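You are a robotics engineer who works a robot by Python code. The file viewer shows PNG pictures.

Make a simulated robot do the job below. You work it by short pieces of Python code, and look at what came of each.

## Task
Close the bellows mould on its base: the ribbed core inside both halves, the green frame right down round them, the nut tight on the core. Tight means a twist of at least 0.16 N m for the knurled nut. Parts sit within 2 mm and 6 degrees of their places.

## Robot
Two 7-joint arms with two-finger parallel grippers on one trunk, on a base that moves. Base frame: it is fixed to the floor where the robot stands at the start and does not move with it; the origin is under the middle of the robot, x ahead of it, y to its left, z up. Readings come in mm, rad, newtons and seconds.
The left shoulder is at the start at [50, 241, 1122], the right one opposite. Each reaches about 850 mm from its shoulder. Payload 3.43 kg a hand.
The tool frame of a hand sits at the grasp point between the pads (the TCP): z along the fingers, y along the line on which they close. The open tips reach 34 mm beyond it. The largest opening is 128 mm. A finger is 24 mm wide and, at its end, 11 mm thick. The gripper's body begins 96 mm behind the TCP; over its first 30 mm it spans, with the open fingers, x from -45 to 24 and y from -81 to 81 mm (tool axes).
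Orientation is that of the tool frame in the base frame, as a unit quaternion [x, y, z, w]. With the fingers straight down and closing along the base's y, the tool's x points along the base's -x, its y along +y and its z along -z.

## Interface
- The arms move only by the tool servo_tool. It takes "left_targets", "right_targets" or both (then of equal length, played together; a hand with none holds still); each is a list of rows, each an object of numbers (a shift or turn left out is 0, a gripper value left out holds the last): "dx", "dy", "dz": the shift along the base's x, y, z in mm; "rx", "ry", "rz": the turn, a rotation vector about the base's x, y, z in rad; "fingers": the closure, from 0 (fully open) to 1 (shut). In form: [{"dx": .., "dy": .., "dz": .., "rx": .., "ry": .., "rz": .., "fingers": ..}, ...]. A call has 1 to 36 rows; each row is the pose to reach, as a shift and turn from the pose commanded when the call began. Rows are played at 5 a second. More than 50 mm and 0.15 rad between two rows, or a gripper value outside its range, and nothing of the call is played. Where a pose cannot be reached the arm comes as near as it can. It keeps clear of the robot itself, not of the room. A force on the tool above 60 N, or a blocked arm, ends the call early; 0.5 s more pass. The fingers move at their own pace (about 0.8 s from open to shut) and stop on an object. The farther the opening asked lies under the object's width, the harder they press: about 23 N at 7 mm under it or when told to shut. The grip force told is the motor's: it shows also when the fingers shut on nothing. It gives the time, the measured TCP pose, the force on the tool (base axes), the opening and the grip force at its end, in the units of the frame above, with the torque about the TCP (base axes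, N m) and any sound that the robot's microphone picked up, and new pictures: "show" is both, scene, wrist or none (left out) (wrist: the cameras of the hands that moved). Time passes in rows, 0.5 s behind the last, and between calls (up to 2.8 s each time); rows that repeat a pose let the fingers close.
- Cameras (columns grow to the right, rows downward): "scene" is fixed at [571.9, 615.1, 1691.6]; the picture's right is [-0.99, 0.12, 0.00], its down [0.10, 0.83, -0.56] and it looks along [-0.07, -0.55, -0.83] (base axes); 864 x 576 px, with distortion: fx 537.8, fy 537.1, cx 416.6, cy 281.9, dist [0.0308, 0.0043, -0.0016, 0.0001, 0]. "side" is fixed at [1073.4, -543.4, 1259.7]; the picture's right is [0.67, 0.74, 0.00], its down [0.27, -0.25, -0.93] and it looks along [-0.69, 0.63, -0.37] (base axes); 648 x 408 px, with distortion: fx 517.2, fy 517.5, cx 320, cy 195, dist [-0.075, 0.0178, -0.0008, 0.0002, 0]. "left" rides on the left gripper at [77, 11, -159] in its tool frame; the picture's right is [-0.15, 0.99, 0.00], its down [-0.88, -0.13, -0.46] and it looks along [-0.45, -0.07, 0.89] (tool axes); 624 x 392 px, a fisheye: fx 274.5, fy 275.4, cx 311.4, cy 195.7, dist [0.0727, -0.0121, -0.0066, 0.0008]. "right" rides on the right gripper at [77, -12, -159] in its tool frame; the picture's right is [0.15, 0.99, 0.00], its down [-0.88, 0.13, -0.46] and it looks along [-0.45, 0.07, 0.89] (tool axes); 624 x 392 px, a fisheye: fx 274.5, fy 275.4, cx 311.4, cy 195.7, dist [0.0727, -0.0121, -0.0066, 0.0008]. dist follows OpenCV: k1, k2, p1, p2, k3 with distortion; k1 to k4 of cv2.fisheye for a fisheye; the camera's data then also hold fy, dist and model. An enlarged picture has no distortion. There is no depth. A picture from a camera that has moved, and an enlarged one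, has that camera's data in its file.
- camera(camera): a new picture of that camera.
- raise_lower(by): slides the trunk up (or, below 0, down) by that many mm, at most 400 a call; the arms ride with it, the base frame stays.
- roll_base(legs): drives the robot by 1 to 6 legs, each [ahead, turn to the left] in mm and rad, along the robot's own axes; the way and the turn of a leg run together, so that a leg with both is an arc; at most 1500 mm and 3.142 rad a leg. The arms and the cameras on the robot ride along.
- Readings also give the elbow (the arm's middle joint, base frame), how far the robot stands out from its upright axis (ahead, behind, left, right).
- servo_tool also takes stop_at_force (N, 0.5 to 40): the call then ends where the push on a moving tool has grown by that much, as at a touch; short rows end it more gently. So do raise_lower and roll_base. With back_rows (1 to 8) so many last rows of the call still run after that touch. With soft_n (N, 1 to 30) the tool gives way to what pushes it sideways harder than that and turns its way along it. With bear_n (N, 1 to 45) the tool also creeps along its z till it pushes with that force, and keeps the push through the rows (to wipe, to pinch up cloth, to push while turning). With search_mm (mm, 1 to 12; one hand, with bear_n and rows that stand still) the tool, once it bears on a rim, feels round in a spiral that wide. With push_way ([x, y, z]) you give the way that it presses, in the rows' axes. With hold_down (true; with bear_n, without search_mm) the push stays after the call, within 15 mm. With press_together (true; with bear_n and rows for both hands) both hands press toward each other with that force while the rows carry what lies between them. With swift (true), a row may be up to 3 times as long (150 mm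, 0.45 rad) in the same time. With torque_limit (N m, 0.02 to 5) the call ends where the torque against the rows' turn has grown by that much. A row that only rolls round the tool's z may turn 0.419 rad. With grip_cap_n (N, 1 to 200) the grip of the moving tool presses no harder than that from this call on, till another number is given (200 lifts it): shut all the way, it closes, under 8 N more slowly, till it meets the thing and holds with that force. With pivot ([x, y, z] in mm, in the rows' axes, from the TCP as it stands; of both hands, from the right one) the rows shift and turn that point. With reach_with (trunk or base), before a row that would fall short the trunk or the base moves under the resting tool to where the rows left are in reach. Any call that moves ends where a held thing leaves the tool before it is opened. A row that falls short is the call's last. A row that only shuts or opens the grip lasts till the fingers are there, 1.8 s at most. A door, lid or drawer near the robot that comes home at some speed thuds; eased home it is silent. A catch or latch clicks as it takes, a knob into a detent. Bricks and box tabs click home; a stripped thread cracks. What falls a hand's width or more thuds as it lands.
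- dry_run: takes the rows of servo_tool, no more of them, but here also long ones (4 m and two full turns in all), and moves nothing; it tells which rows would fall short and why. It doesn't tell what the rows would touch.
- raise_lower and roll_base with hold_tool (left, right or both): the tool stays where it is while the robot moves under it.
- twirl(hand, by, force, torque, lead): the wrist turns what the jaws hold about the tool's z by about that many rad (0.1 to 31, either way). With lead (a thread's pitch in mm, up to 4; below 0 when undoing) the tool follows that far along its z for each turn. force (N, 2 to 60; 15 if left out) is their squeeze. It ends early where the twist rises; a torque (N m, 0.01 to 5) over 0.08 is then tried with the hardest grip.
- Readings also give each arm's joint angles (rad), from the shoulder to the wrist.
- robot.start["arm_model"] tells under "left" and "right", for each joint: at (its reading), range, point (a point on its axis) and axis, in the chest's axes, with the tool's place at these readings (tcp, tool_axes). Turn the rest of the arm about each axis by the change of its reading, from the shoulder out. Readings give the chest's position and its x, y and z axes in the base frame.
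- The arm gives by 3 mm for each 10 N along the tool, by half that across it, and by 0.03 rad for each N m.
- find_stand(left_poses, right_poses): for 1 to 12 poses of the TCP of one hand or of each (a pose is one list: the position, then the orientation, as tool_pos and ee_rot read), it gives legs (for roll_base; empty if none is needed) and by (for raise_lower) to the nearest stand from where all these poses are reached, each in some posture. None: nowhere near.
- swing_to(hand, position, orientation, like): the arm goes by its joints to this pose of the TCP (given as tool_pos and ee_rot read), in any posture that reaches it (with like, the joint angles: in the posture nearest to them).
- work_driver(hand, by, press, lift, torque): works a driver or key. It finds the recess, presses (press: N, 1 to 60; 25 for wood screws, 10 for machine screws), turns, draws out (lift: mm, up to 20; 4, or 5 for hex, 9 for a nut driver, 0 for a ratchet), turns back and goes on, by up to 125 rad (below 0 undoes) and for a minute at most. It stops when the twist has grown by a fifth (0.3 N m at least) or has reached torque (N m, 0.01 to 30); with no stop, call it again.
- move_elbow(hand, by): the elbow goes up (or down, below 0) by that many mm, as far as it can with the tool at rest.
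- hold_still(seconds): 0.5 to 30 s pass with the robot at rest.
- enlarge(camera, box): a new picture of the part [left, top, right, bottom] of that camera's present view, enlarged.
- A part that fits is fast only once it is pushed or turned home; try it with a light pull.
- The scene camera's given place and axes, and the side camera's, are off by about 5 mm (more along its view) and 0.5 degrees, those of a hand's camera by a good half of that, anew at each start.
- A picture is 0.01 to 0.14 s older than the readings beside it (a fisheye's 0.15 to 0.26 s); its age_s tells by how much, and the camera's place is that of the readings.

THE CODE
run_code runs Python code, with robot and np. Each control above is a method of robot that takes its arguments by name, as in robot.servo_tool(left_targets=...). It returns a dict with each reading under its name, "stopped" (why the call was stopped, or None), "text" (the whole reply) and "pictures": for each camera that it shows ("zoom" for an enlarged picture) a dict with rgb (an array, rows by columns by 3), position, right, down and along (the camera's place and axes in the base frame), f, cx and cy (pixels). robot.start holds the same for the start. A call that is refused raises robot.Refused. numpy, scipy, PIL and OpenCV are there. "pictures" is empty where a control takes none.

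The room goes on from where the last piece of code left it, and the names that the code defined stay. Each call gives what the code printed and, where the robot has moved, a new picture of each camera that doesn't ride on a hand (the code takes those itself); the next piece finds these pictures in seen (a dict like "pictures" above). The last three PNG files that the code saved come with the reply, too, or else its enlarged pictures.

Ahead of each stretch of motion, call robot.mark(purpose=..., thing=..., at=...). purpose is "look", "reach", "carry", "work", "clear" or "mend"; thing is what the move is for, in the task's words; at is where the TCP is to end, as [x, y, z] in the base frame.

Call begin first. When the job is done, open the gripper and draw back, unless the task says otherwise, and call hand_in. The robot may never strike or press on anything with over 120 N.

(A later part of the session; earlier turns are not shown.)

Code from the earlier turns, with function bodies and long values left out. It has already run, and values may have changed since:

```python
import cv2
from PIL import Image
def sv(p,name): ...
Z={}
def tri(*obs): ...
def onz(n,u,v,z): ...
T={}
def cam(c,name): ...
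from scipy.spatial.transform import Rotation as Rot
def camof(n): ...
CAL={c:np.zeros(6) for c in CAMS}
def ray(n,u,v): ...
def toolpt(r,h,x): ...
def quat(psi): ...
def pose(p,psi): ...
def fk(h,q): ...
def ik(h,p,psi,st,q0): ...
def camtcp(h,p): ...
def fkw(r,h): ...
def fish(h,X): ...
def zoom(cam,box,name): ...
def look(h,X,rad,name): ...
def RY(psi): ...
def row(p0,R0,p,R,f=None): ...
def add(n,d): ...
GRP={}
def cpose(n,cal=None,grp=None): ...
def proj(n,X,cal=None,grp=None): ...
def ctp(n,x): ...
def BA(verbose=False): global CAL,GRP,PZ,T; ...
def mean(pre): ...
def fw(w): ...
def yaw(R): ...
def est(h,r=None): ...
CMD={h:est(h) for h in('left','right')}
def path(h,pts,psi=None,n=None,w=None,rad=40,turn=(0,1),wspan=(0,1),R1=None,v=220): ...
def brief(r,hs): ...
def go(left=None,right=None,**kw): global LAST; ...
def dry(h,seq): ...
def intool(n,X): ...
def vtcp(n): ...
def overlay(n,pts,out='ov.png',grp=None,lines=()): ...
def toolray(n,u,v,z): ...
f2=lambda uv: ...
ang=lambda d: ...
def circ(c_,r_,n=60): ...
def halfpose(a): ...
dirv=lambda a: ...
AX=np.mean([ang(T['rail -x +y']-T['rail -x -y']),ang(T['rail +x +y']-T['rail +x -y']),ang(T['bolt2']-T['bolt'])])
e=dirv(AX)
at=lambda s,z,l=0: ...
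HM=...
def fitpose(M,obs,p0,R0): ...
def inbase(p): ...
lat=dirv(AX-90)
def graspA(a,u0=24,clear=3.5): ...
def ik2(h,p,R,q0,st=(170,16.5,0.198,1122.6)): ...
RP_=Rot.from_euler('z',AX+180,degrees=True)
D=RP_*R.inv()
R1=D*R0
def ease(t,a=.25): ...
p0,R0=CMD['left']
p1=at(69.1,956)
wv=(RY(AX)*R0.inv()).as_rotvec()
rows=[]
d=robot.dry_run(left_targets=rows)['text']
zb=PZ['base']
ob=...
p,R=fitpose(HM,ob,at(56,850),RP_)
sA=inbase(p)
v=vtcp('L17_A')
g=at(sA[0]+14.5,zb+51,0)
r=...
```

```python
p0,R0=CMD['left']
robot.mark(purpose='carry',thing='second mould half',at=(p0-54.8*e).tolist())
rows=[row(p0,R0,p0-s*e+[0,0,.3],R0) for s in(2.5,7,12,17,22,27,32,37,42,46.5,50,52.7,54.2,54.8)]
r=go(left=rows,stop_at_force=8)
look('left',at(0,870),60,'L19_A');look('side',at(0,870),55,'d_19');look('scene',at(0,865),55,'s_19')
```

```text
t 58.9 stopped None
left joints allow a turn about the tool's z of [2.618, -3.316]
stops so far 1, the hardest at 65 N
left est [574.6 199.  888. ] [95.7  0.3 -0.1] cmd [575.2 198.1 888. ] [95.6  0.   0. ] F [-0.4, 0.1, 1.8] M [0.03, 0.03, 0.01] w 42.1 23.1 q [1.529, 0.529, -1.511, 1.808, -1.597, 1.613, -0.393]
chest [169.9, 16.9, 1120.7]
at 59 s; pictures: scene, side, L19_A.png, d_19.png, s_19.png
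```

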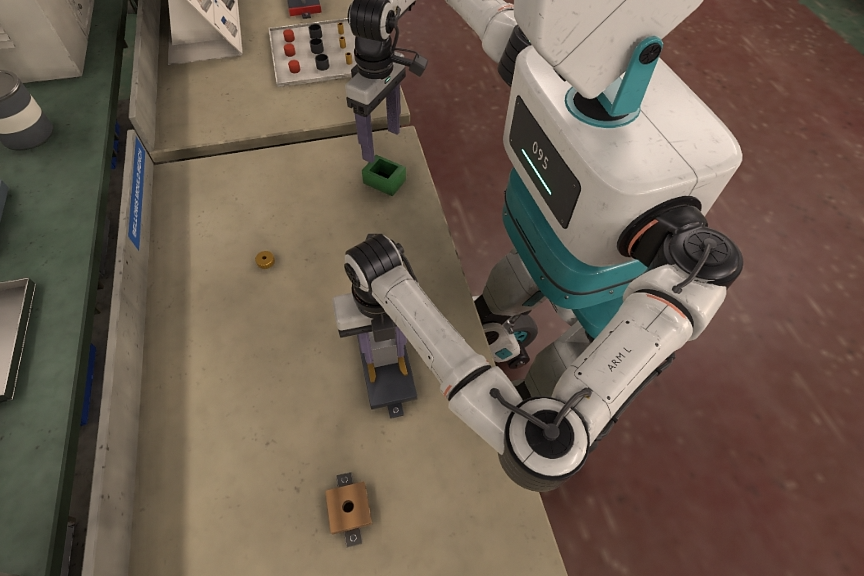

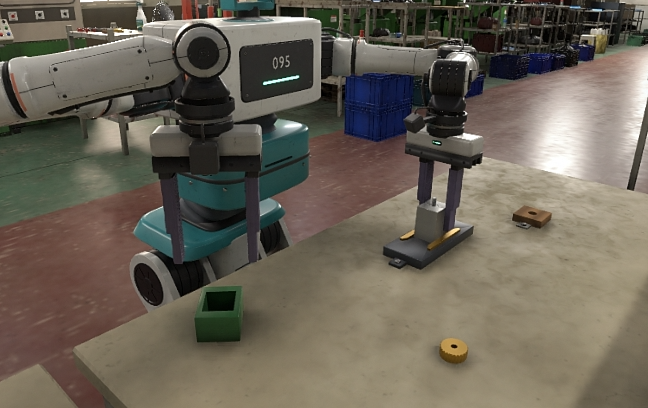

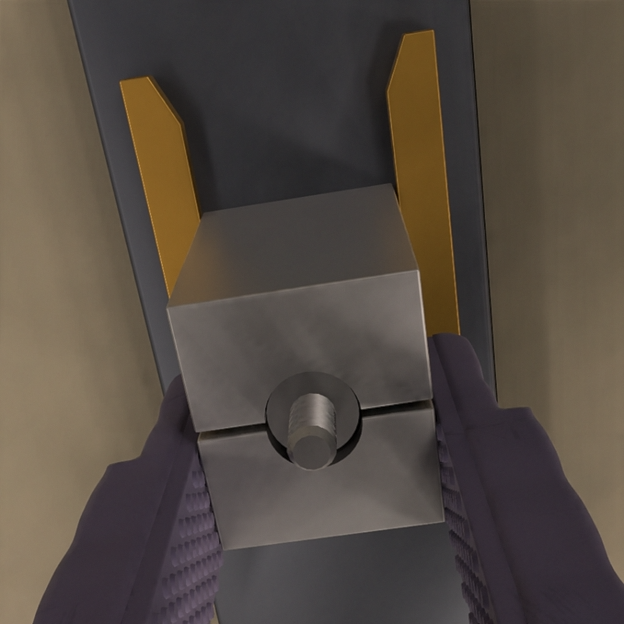

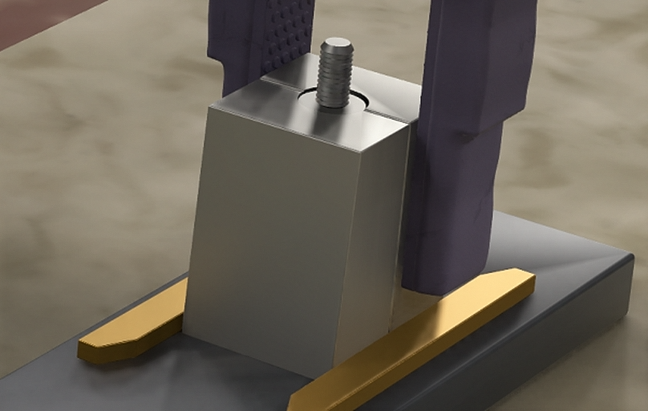

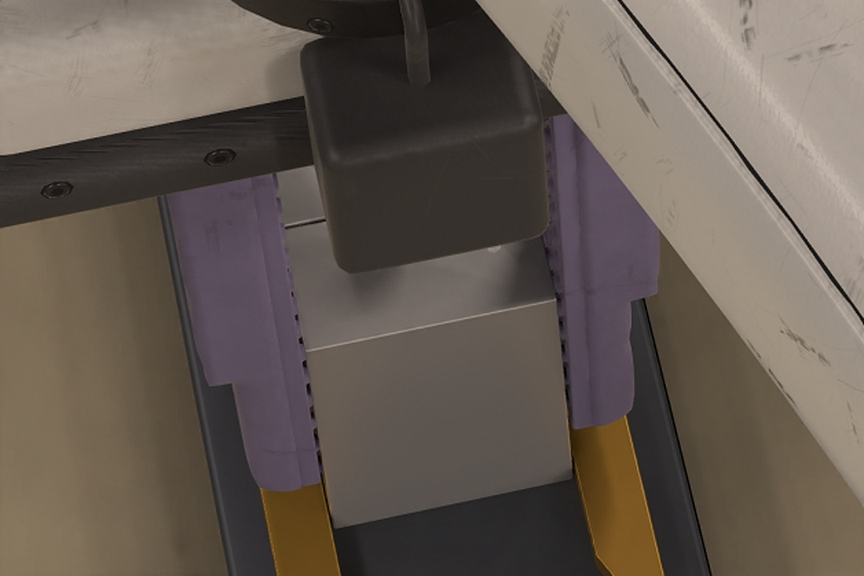

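```python
p0,R0=CMD['left']
r=go(left=[row(p0,R0,p0-1.2*e,R0)],stop_at_force=6)
look('left',at(0,870),60,'L20_A')
```

```text
t 59.4 stopped None
left joints allow a turn about the tool's z of [2.618, -3.316]
stops so far 1, the hardest at 65 N
left est [575.  197.7 887.8] [95.7  0.3 -0.1] cmd [575.3 196.9 888. ] [95.6  0.   0. ] F [-0.2, 1.6, -0.7] M [0.0, -0.02, -0.01] w 42.1 22.5 q [1.529, 0.527, -1.511, 1.808, -1.597, 1.613, -0.391]
chest [169.9, 16.9, 1120.7]
at 59 s; pictures: scene, side, L20_A.png
```

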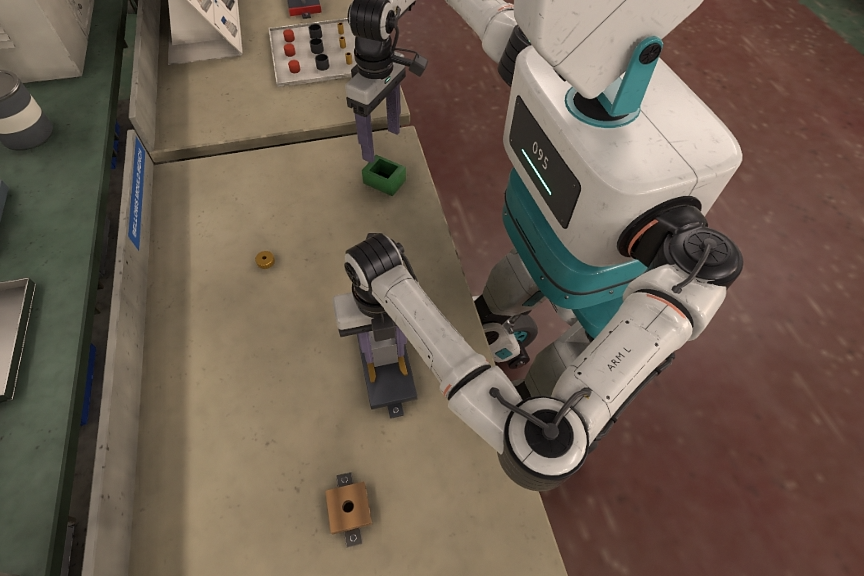

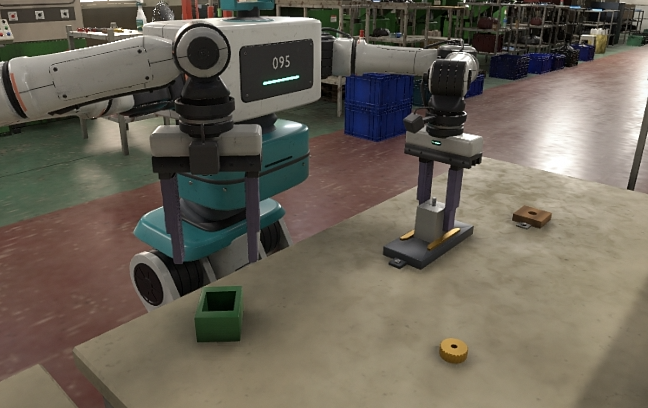

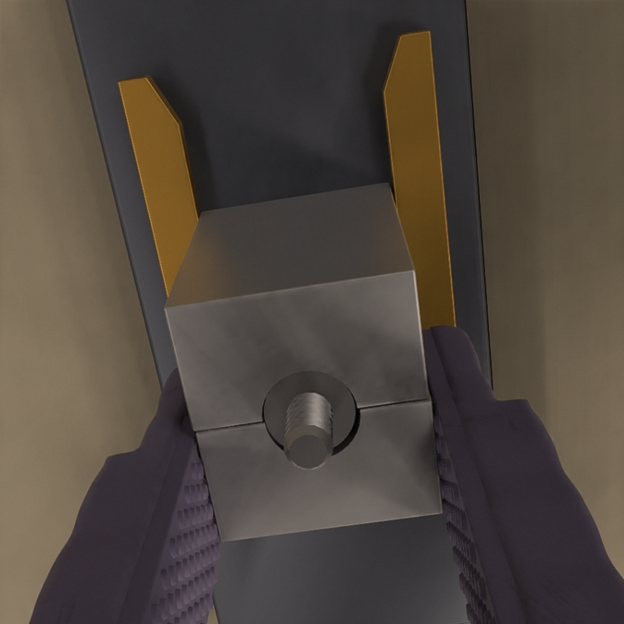

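```python
yF=np.mean([ang(T['fr1']-T['fr2']),ang(T['fr4']-T['fr3']),ang(T['fi1']-T['fi2']),ang(T['fi4']-T['fi3']),ang(T['fi4']-T['fi1'])-90,ang(T['fi3']-T['fi2'])-90]);cF=mean('fi')
print(yF,cF,np.linalg.norm(T['fi1']-T['fi2']),np.linalg.norm(T['fi1']-T['fi4']),np.linalg.norm(T['fi2']-T['fi3']),np.linalg.norm(T['fr1']-T['fr2']),np.linalg.norm(T['fr1']-T['fr4']))
v=vtcp('R3_frame');er=est('right');print(v[0],yaw(v[1]),er[0],yaw(er[1]))
gF=np.r_[cF[:2],PZ['table']+44]
if np.linalg.norm(v[0]-er[0])<2.5:
    CMD['right']=(v[0],er[1])
    p0=CMD['left'][0]
    robot.mark(purpose='clear',thing='second mould half',at=[430,430,1010])
    r=go(left=[dict(fingers=fw(66))])
    robot.mark(purpose='reach',thing='green frame',at=gF.tolist())
    r=go(left=path('left',[p0+14*e+[0,0,95],[430,430,1010]],n=15,rad=30),right=path('right',[gF],yF,n=15,turn=(0,.4)))
    look('right',gF-[0,0,20],65,'R21_F')
```

```text
-37.92550419735261 [ 535.  -241.4  858.9] 48.69725717641583 42.700985714045956 42.54181587068627 77.10483591981898 57.45389849489921
[ 535.5 -240.8  958.9] [-38.1   0.1  -0.2] [ 535.9 -240.8  959.3] [-37.9   0.1  -0.2]
t 60.2 stopped None
left joints allow a turn about the tool's z of [2.618, -3.316]
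stops so far 1, the hardest at 65 N
left est [574.7 196.9 887.8] [95.7  0.3 -0. ] cmd [575.3 196.9 888. ] [95.6  0.   0. ] F [0.2, -0.2, -0.3] M [-0.01, 0.03, -0.01] w 65.7 0.0 q [1.529, 0.525, -1.511, 1.808, -1.597, 1.613, -0.389]
chest [169.9, 16.9, 1120.7]
t 63.6 stopped None
left joints allow a turn about the tool's z of [2.094, -3.84]
right joints allow a turn about the tool's z of [4.363, -1.571]
stops so far 1, the hardest at 65 N
left est [ 429.4  431.5 1008.7] [95.7  0.4 -0.1] cmd [ 430.  430. 1010.] [95.6  0.   0. ] F [0.0, 0.4, -0.7] M [-0.04, 0.03, 0.0] w 65.7 0.0 q [1.676, 1.379, -1.243, 2.122, -1.314, 1.918, -0.876]
right est [ 535.7 -240.8  864.1] [-38.    0.1  -0.2] cmd [ 535.  -241.4  863.3] [-37.9   0.    0. ] F [0.1, 0.5, 0.0] M [0.01, 0.0, 0.0] w 85.4 0.0 q [1.639, 1.452, -1.733, 2.347, -1.628, 1.499, -1.384]
chest [169.0, 17.4, 1121.7]
at 64 s; pictures: scene, side, R21_F.png
```

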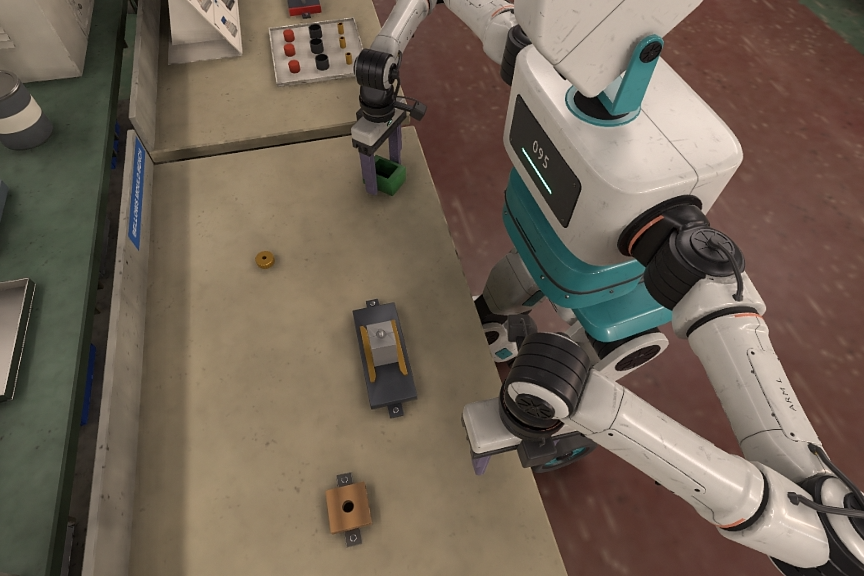

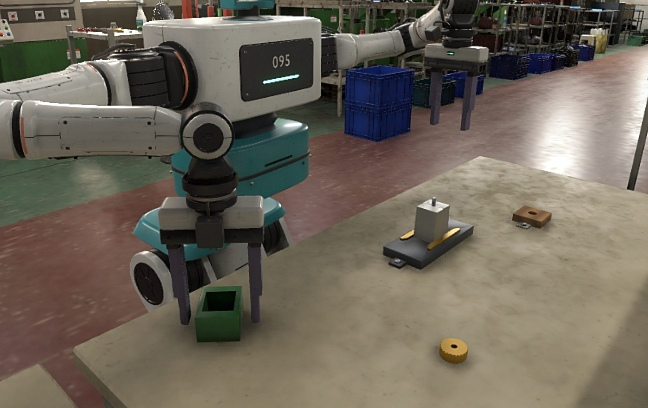

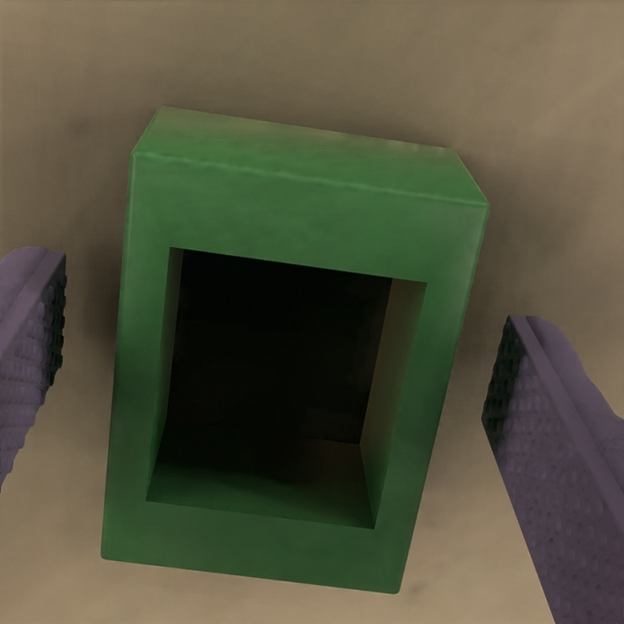

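```python
add('R21_F',{'fr1':(101,558),'fr2':(131,152),'fr3':(490,205),'fr4':(399,594),'fi1':(146,501),'fi2':(170.5,247),'fi3':(427,282.5),'fi4':(374.5,529)})
import io,contextlib
with contextlib.redirect_stdout(io.StringIO()): BA()
c0=(mean('rail')+mean('hole'))/2*[1,1,0];zb=PZ['base'];cF=mean('fi');print(c0,PZ,CAL['right'],GRP['R21'])
b=onz('R21_F',360,443,PZ['table'])-cF;print('bottom inner corner',b@dirv(yF),b@dirv(yF+90),'frame in tool',intool('R21_F',cF))
if b@dirv(yF)>25:
    v=vtcp('R21_F');print(v[0],yaw(v[1]));CMD['right']=v
    r=go(right=[dict(fingers=1.0)])
    look('right',gF-[0,0,20],65,'R22_F');look('side',at(0,870),55,'d_22');look('scene',at(0,865),55,'s_22')
```

```text
[576.7 183.7   0. ] {'base': np.float64(836.7688847253811), 'rail': np.float64(841.9403376547956), 'htop': np.float64(878.99441064384), 'table': np.float64(819.3640312632104), 'ftop': np.float64(858.907508190067), 'blk': np.float64(834.9535186328756), 'bolt': np.float64(828.0044001936621), 'kb': np.float64(825.1275290834682), 'Aup': np.float64(861.0161652867743)} [ 1.8 -1.2 -0.2  1.1  0.4  0.8] [ 0.  -0.3  0.1  0.3 -0.   0.2]
bottom inner corner 27.157525314483866 21.453736205140483 frame in tool [ 0.7 -0.4  5.5]
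[ 536.  -241.6  864.5] [-38.    0.1  -0.2]
t 64.7 stopped None
right joints allow a turn about the tool's z of [4.363, -1.571]
stops so far 1, the hardest at 65 N
right est [ 535.4 -241.   864.1] [-38.    0.1  -0.2] cmd [ 536.  -241.6  864.5] [-38.    0.1  -0.2] F [0.1, -0.5, 0.5] M [0.0, -0.01, 0.02] w 57.8 23.0 q [1.639, 1.452, -1.733, 2.347, -1.628, 1.501, -1.384]
chest [169.0, 17.4, 1121.7]
at 65 s; pictures: scene, side, R22_F.png, d_22.png, s_22.png
```

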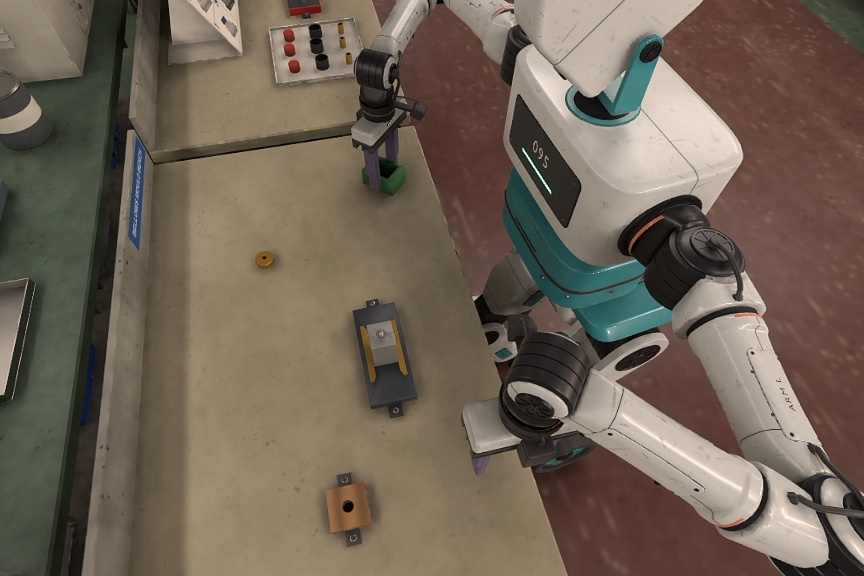

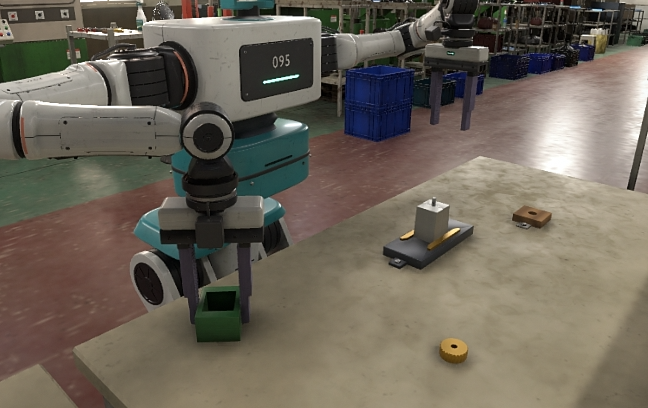

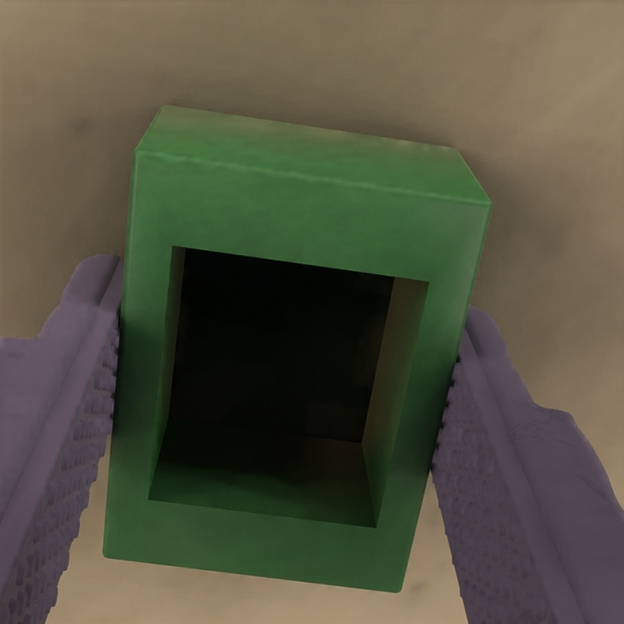

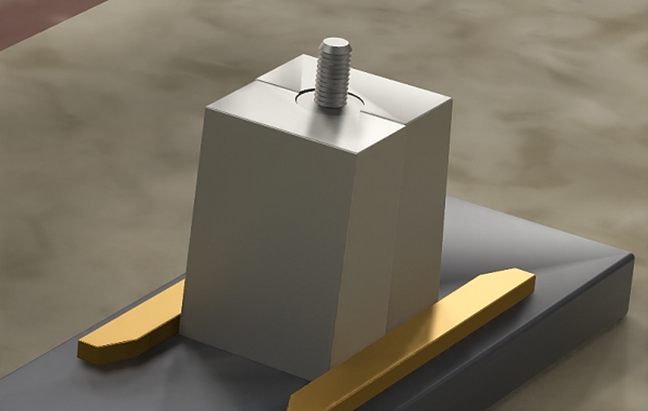

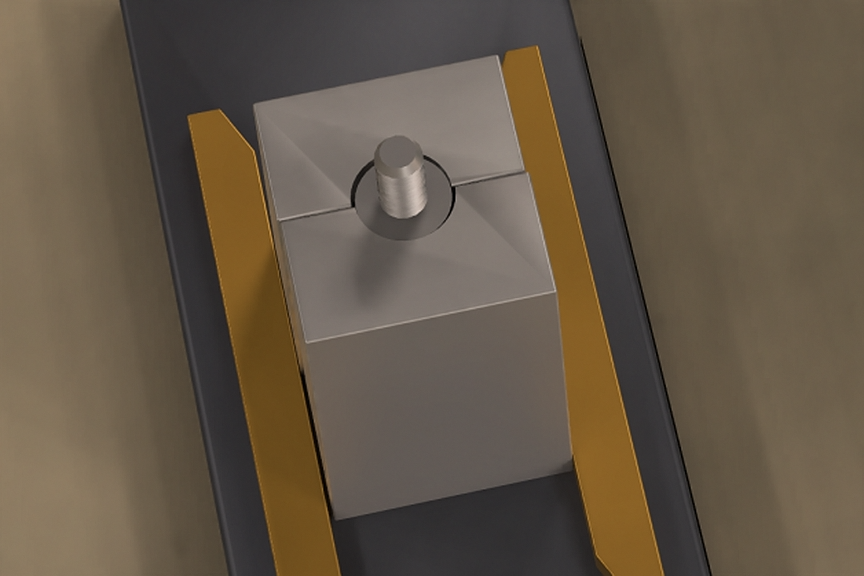

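```python
robot.mark(purpose='carry',thing='green frame',at=at(-.7,887).tolist())
p0=CMD['right'][0]
r=go(right=path('right',[p0+[0,0,65],at(-.7,994),at(-.7,948)],AX-180,n=21,rad=25,turn=(.1,.8)))
look('right',at(0,915),70,'R23_F');look('side',at(0,905),60,'d_23');look('scene',at(0,900),60,'s_23')
```

```text
t 69.2 stopped None
right joints allow a turn about the tool's z of [3.316, -2.793]
stops so far 1, the hardest at 65 N
right est [577.5 183.1 947.5] [-84.3  -0.2   0. ] cmd [576.7 183.  948. ] [-84.4   0.    0. ] F [0.7, -0.3, -7.5] M [-0.02, -0.01, 0.02] w 57.8 23.2 q [1.796, -0.047, -1.66, 1.33, -1.33, 1.534, -0.108]
chest [169.9, 17.4, 1123.2]
at 69 s; pictures: scene, side, R23_F.png, d_23.png, s_23.png
```

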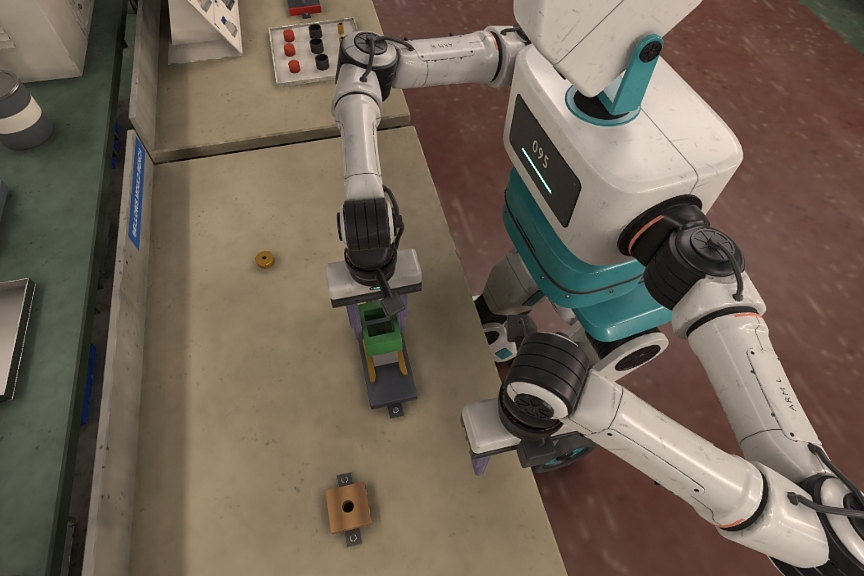

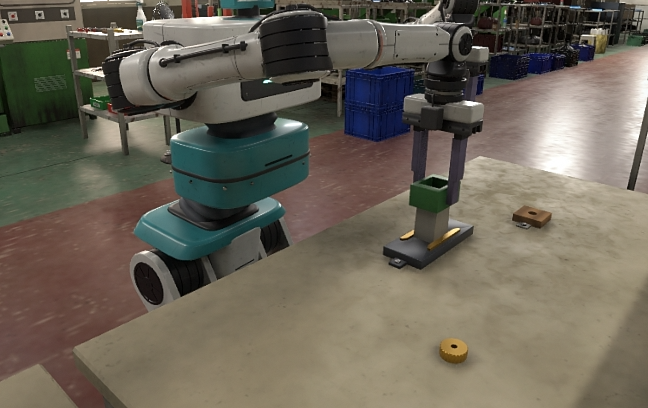

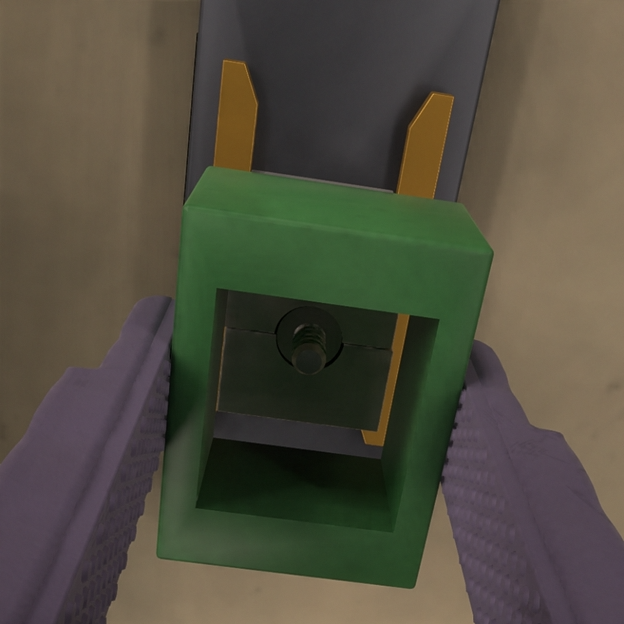

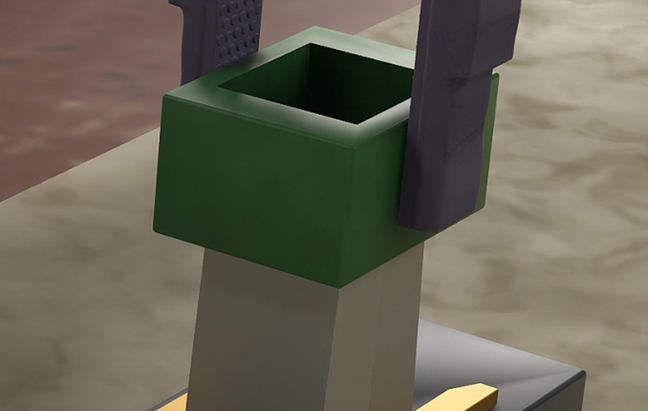

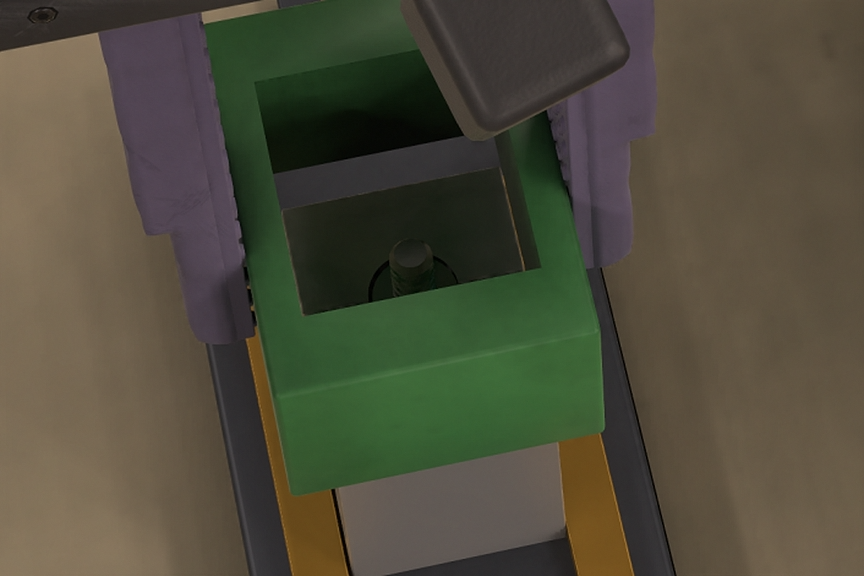

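```python
look('right',at(-8,898),30,'R23_b')
im=Z['R23_b']['rgb'].astype(float);im=np.clip((im/255)**0.55*255*1.3,0,255).astype(np.uint8)
Image.fromarray(cv2.resize(im,None,fx=2,fy=2,interpolation=cv2.INTER_CUBIC)).save('R23_b.png')
add('R23_F',{'rail -x +y':(223,60.5),'rail +x +y':(453.5,96),'rail +x -y':(383,446)} and {'rail -x +y':(223,60.5),'rail +x +y':(453.5,96)})
add('s_22',{'M1':(253,104),'M2':(497,56),'M3':(555,291),'M4':(308,343),'stud2':(398,153)});add('d_22',{'M1':(357,154),'M2':(205,108),'M3':(303,54),'M4':(453,98),'stud2':(336,42.5)})
add('R23_F',{'M2':(217,410),'M1':(378,430),'stud2':(309,361)})
with contextlib.redirect_stdout(io.StringIO()): BA()
c0=(mean('rail')+mean('hole'))/2*[1,1,0];zb=PZ['base']
np.set_printoptions(precision=2)
for k in('M1','M2','M3','M4','stud2'):print(k,inbase(T[k]))
FM={'a':(24.35,21.35,39.6),'b':(24.35,-21.35,39.6),'c':(-24.35,-21.35,39.6),'d':(-24.35,21.35,39.6)}
p,R=fitpose(FM,{'R23_F':{'a':(394,531),'b':(196,508),'c':(217.5,288.5),'d':(439,319)},'s_23':{'a':(254,82),'c':(541.5,268),'d':(303,315)},'d_23':{'a':(357,124),'b':(217,86),'c':(310,43)}},at(0,902),RP_)
print(inbase(p),R.as_euler('ZYX',degrees=True),ang(T['M4']-T['M1']),ang(T['M3']-T['M2']),GRP['R23'])
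```

```text
M1 [-23.13  21.27  60.18]
M2 [-23.41 -20.44  59.92]
M3 [ 22.21 -20.91  60.34]
M4 [22.57 20.31 60.27]
stud2 [-0.15  0.12 75.84]
res [-0.   0.8  0.5 -0.5  0.  -0.6  0.3 -0.4  0.1 -1.2  0.7 -1.1 -0.2  0.8  0.5  0.5 -1.4  0.2  0.3 -0.3]
[-0.82  1.09 65.76] [-84.07  -0.44   0.21] 96.80955701549792 96.19242115407724 [ 0.65  0.12 -0.06 -0.13  0.9   0.77]
at 69 s; pictures: R23_b.png
```

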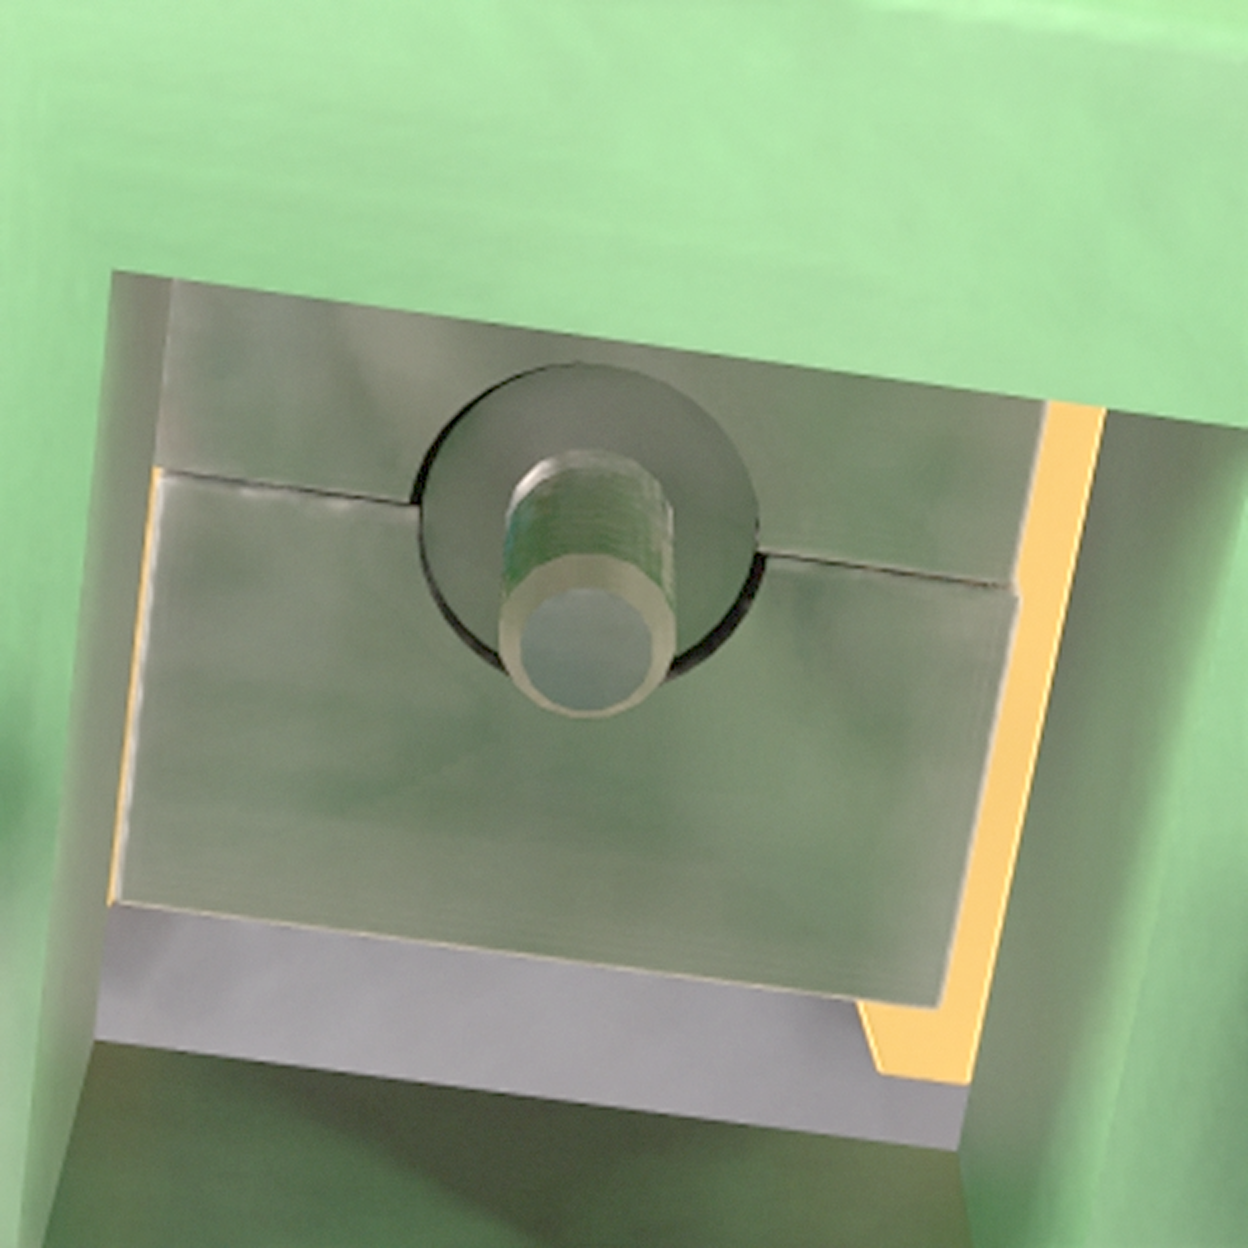

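```python
np.set_printoptions(precision=1)
p0,R0=CMD['right'];p1=p0-0.95*lat+0.4*e
rows=[row(p0,R0,p1-[0,0,d],R0) for d in(1,3,5.5,8.5,12.5,17.5,22.5,27.5,32.5,37.5,42.5,47.5,52,56,59,61,62.5,63.5)]
r=go(right=rows,stop_at_force=14)
look('right',at(0,870),70,'R24_F');look('side',at(0,870),60,'d_24');look('scene',at(0,865),60,'s_24')
```

```text
t 73.0 stopped None
right joints allow a turn about the tool's z of [3.142, -2.793]
stops so far 1, the hardest at 65 N
right est [576.3 184.1 887.4] [-84.2   0.1  -0. ] cmd [575.8 183.3 884.5] [-84.4   0.    0. ] F [0.4, -1.0, 1.9] M [0.19, 0.2, 0.06] w 57.8 22.7 q [1.698, -0.052, -1.73, 1.349, -1.407, 1.438, -0.093]
chest [169.4, 17.0, 1123.4]
at 73 s; pictures: scene, side, R24_F.png, d_24.png, s_24.png
```

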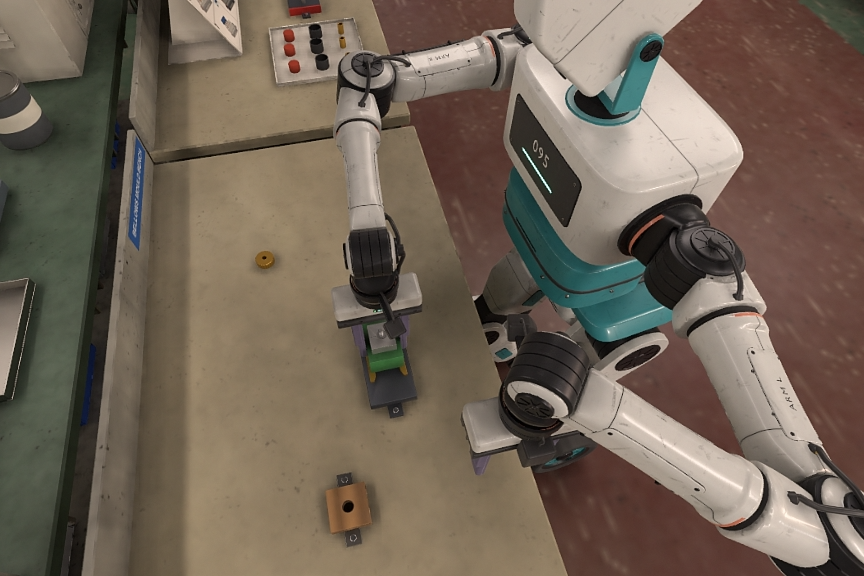

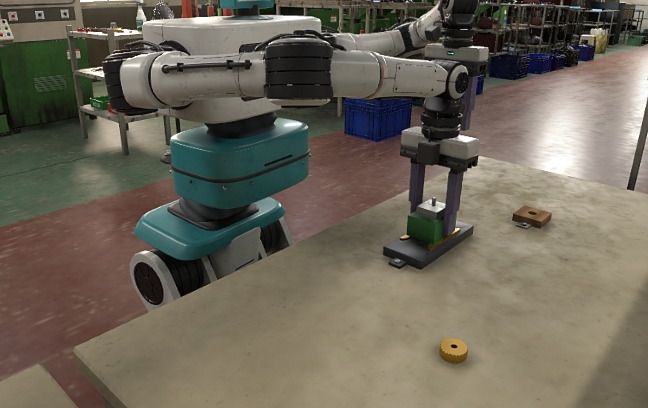

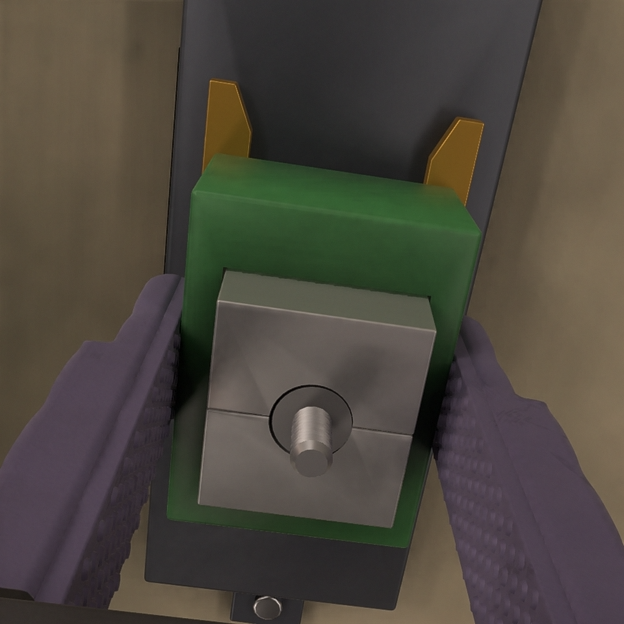

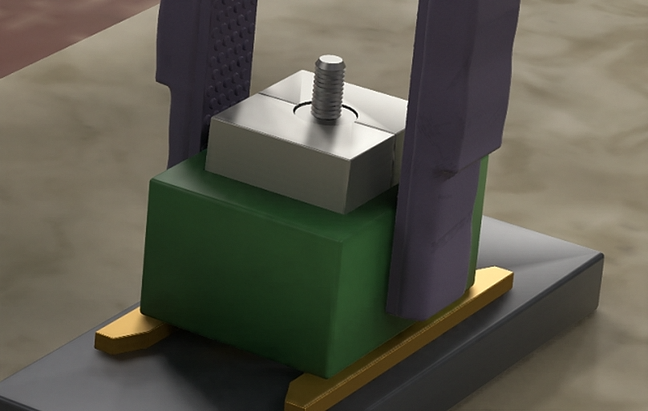

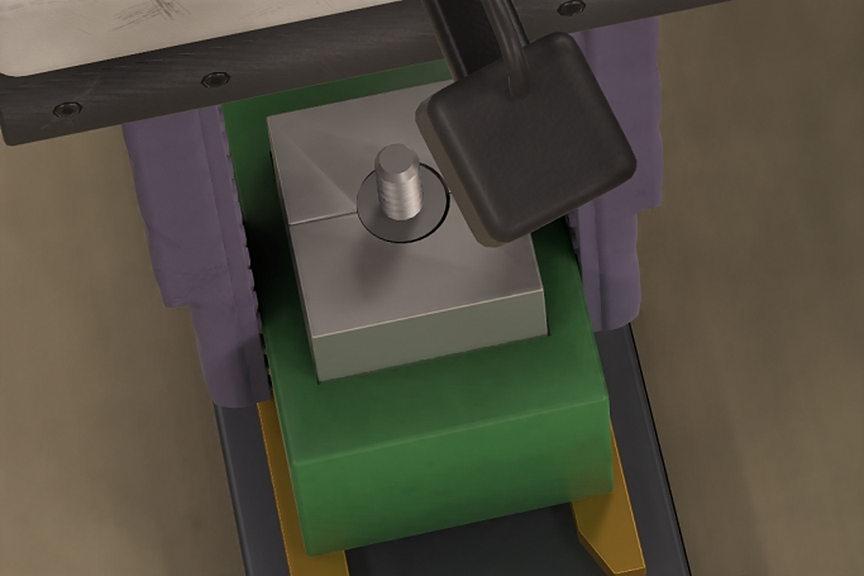

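```python
FO={'ta':(38.55,28.72,39.6),'tb':(38.55,-28.72,39.6),'tc':(-38.55,-28.72,39.6),'td':(-38.55,28.72,39.6),'ba':(38.55,28.72,0),'bb':(38.55,-28.72,0),'bc':(-38.55,-28.72,0),'bd':(-38.55,28.72,0),**FM}
p,R=fitpose(FO,{'d_24':{'tb':(150,180),'ta':(340,243),'bb':(140,313),'ba':(327,379)},'s_24':{'td':(293,465),'tc':(609,398),'bd':(308,556),'bc':(613,491),'c':(550.5,335),'d':(316.5,382)}},at(0,842),RP_)
print(inbase(p),R.as_euler('ZYX',degrees=True),PZ['rail']-zb)
p,R=fitpose(FO,{'d_23':{'tb':(163,96),'ta':(353,149),'bb':(153,230),'ba':(340,289)},'s_23':{'td':(276,397),'tc':(600,329),'bd':(291,495),'bc':(605,430),'c':(541.5,268),'d':(303,315)}},at(0,902),RP_)
print(inbase(p),R.as_euler('ZYX',degrees=True))
look('side',at(-38,842),35,'d_24b');look('left',at(0,860),70,'L24')
```

```text
res [-0.8 -1.3  0.8 -1.6 -1.   0.8  0.1  1.8 -1.6 -1.3 -0.9 -1.4 -0.2  0.5  0.1  0.2  0.8  0.4  1.3  2.4]
[ 0.3 -0.4  5.5] [-84.1   0.   -0.1] 5.178701306689163
res [-0.6 -1.7  1.  -1.7 -1.   2.3  0.   1.  -0.8 -1.2  0.1  0.2  1.   0.4 -0.5  0.5  0.5 -0.7 -0.4  0.9]
[-0.9  1.1 65.4] [-84.2  -0.4   0.2]
Traceback (most recent call last):
  File "code52", line 7, in <module>
    look('side',at(-38,842),35,'d_24b');look('left',at(0,860),70,'L24')
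                                        ~~~~^^^^^^^^^^^^^^^^^^^^^^^^^^^
  File "code15", line 13, in look
    lo=np.maximum(uv.min(0),0);hi=np.minimum(uv.max(0),[W,H]);return zoom(h,[*lo,*hi],name)
                                                                     ~~~~^^^^^^^^^^^^^^^^^^
  File "code15", line 9, in zoom
    p=robot.enlarge(camera=cam,box=[int(round(b)) for b in box])['pictures']['zoom'];Z[name]=p;sv(p,name+'.png');return p
      ~~~~~~~~~~~~~^^^^^^^^^^^^^^^^^^^^^^^^^^^^^^^^^^^^^^^^^^^^^
Refused: -7 is not a number from 0 to 392
at 73 s; pictures: d_24b.png
```

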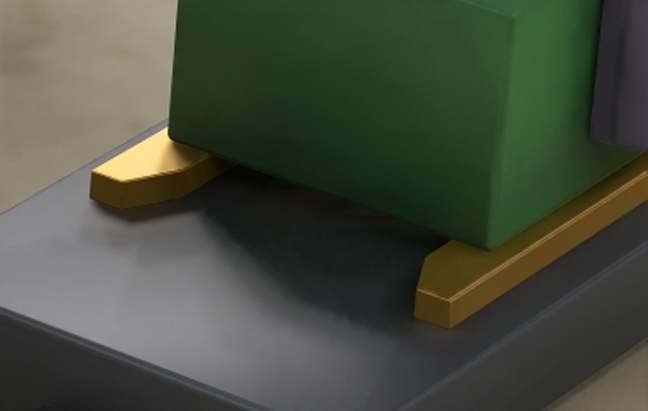

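```python
robot.mark(purpose='work',thing='green frame',at=[576,184,887])
z0=est('right')[0][2]
r=go(right=[dict(dz=-1.5),dict(dz=-2.8)],stop_at_force=12)
z1=est('right')[0][2];print('sank',z0-z1)
look('side',at(0,870),60,'d_25')
nut=T['nut'].copy();gN=np.r_[nut[:2],PZ['table']+37];print(nut)
if not r['stopped']:
    robot.mark(purpose='clear',thing='green frame',at=[576,184,887])
    r=go(right=[dict(dz=4.5,fingers=fw(82))]+[dict(dz=4.5)])
    p0=CMD['right'][0]
    if r['right_grip_width']>76:
        robot.mark(purpose='reach',thing='knurled nut',at=gN.tolist())
        r=go(right=path('right',[np.r_[p0[:2],995],gN+[0,0,100],gN+[0,0,45]],-60,n=19,rad=25,turn=(.35,.9),w=60,wspan=(.5,1)))
        look('right',nut,45,'R26_N');look('side',at(0,870),60,'d_26');look('scene',at(0,865),60,'s_26')
```

```text
t 73.6 stopped None
right joints allow a turn about the tool's z of [3.142, -2.793]
stops so far 1, the hardest at 65 N
right est [575.9 184.  887.5] [-84.3  -0.   -0. ] cmd [575.8 183.3 881.7] [-84.4   0.    0. ] F [2.0, 0.1, 9.1] M [-0.27, 0.31, 0.11] w 57.8 22.8 q [1.698, -0.052, -1.731, 1.349, -1.407, 1.438, -0.093]
chest [168.2, 16.9, 1124.2]
sank -0.1685607683738226
[791.  -51.5 833.2]
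t 74.5 stopped None
right joints allow a turn about the tool's z of [3.142, -2.793]
stops so far 1, the hardest at 65 N
right est [574.8 183.9 885.7] [-84.1  -0.1   0.4] cmd [575.8 183.3 886.2] [-84.4   0.    0. ] F [0.2, 0.9, 0.6] M [-0.04, -0.02, 0.0] w 81.7 0.0 q [1.7, -0.052, -1.735, 1.361, -1.415, 1.431, -0.079]
chest [168.6, 17.1, 1124.0]
t 78.6 stopped None
right joints allow a turn about the tool's z of [4.189, -1.745]
stops so far 1, the hardest at 65 N
right est [790.  -50.9 900.9] [-60.2   0.1   0.2] cmd [791.  -51.5 901.6] [-60.   0.   0.] F [-0.1, -0.6, 0.1] M [-0.02, -0.04, -0.02] w 59.8 0.1 q [1.656, 0.421, -1.695, 1.051, -1.457, 1.527, -1.269]
chest [168.6, 17.1, 1124.1]
at 79 s; pictures: scene, side, R26_N.png, d_26.png, s_26.png
```

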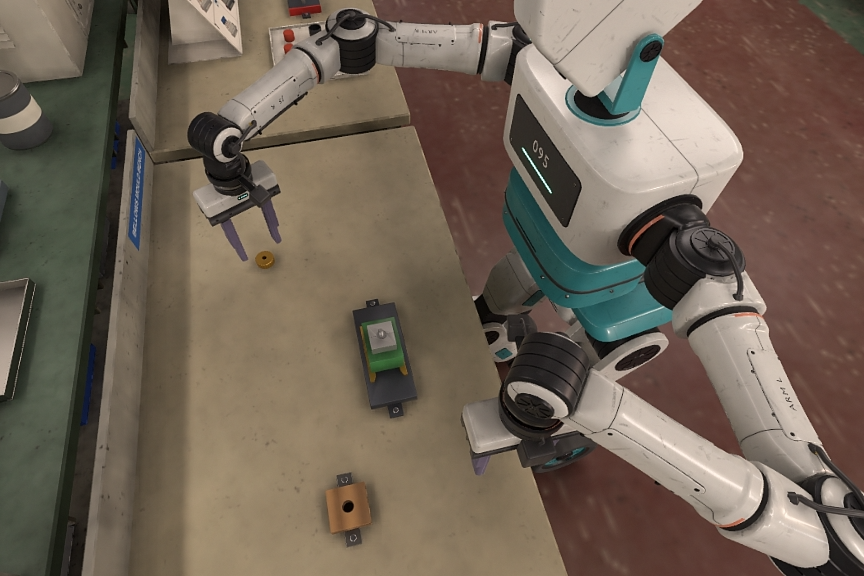

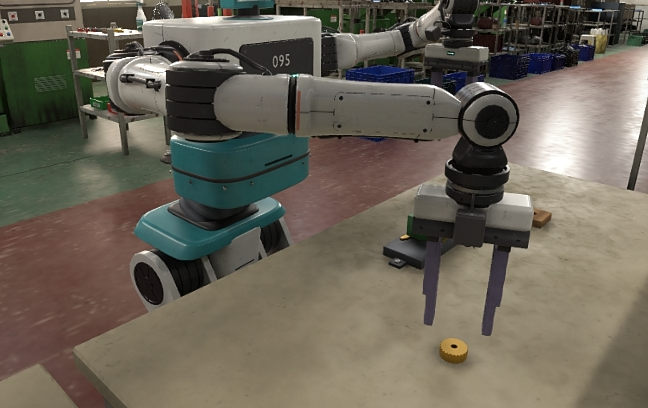

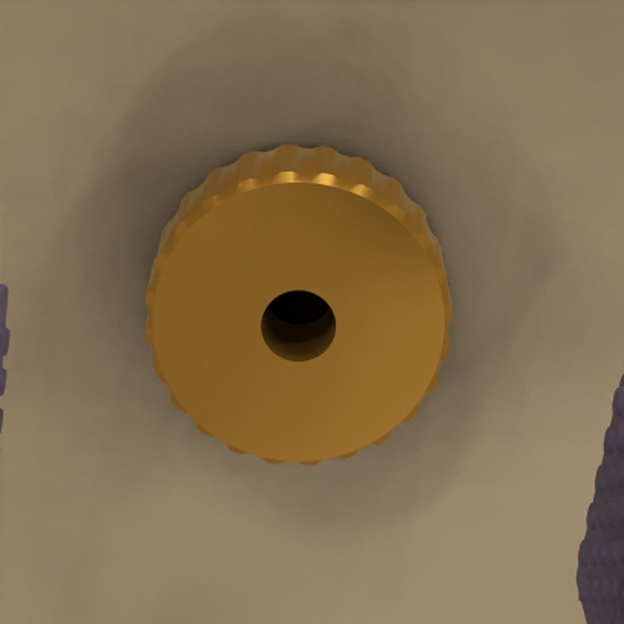

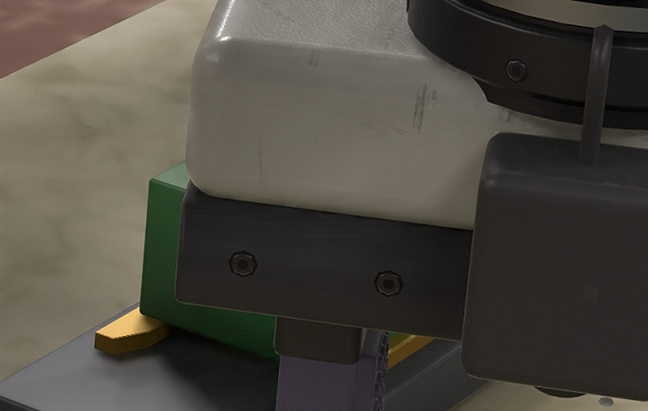

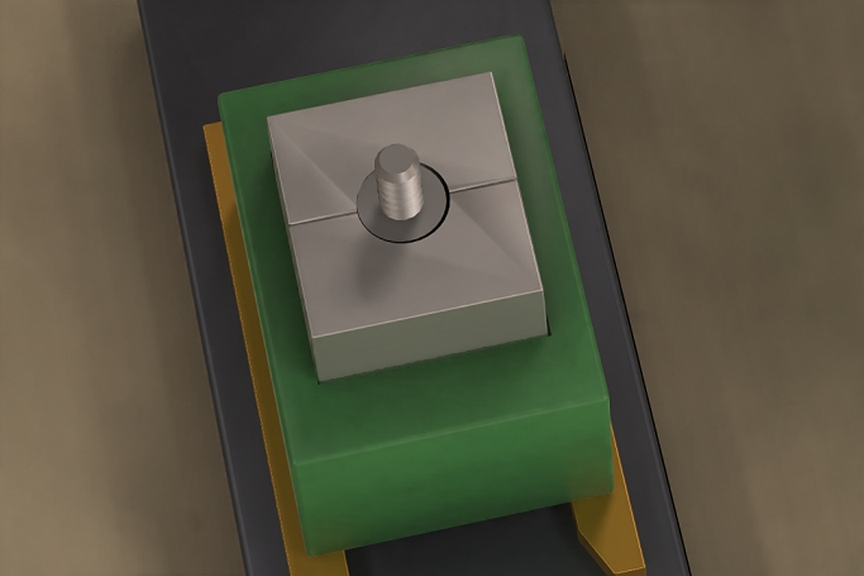

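```python
add('R26_N',{'nut':(298.5,325.7)})
with contextlib.redirect_stdout(io.StringIO()): BA()
c0=(mean('rail')+mean('hole'))/2*[1,1,0];zb=PZ['base'];nut=T['nut'].copy();v=vtcp('R26_N');print(nut,v[0],yaw(v[1]),GRP['R26'],CAL['right'])
from scipy.ndimage import map_coordinates
for n,top in(('L15_A',T['stud']),('d_stud',T['coretop']),('d_22',T['stud2'])):
    o=cpose(n)[0];d=o-top;d[2]=0;a=ang(d);zs=np.linspace(3,14.5,300);P=np.arange(0.8,3,0.01);S=0
    for da in(-50,-25,0,25,50):
        uv=proj(n,np.array([top+3.9*dirv(a+da)-[0,0,z] for z in zs]));g=map_coordinates(Z[n]['rgb'].mean(2),[uv[:,1],uv[:,0]],order=1);g=(g-np.polyval(np.polyfit(zs,g,3),zs))*np.hanning(300)
        S=S+np.abs(np.exp(2j*np.pi*zs[None]/P[:,None])@g)
    print(n,'pitch',round(P[S.argmax()],2))
CMD['right']=v;gN=np.r_[nut[:2],PZ['table']+37]
r=go(right=path('right',[gN],-60,n=6,w=48,turn=(0,.5),wspan=(.5,1)))
look('right',nut,40,'R27_N');look('side',nut,40,'d_27')
```

```text
[790.5 -51.2 833.3] [790.2 -51.3 901.5] [-60.2   0.1   0.3] [ 0.4  1.2  0.1 -1.4  0.8  0.1] [ 2.4 -0.9 -0.7  1.7  0.   1.2]
L15_A pitch 1.24
d_stud pitch 1.25
d_22 pitch 1.25
t 80.1 stopped None
right joints allow a turn about the tool's z of [4.189, -1.571]
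stops so far 1, the hardest at 65 N
right est [790.6 -51.7 855.6] [-59.9  -0.1  -0. ] cmd [790.5 -51.2 856.8] [-60.   0.   0.] F [0.7, 0.0, 0.6] M [-0.02, 0.01, -0.01] w 47.5 0.0 q [1.583, 0.414, -1.717, 1.042, -1.492, 1.457, -1.274]
chest [168.6, 17.1, 1124.1]
at 80 s; pictures: scene, side, R27_N.png, d_27.png
```

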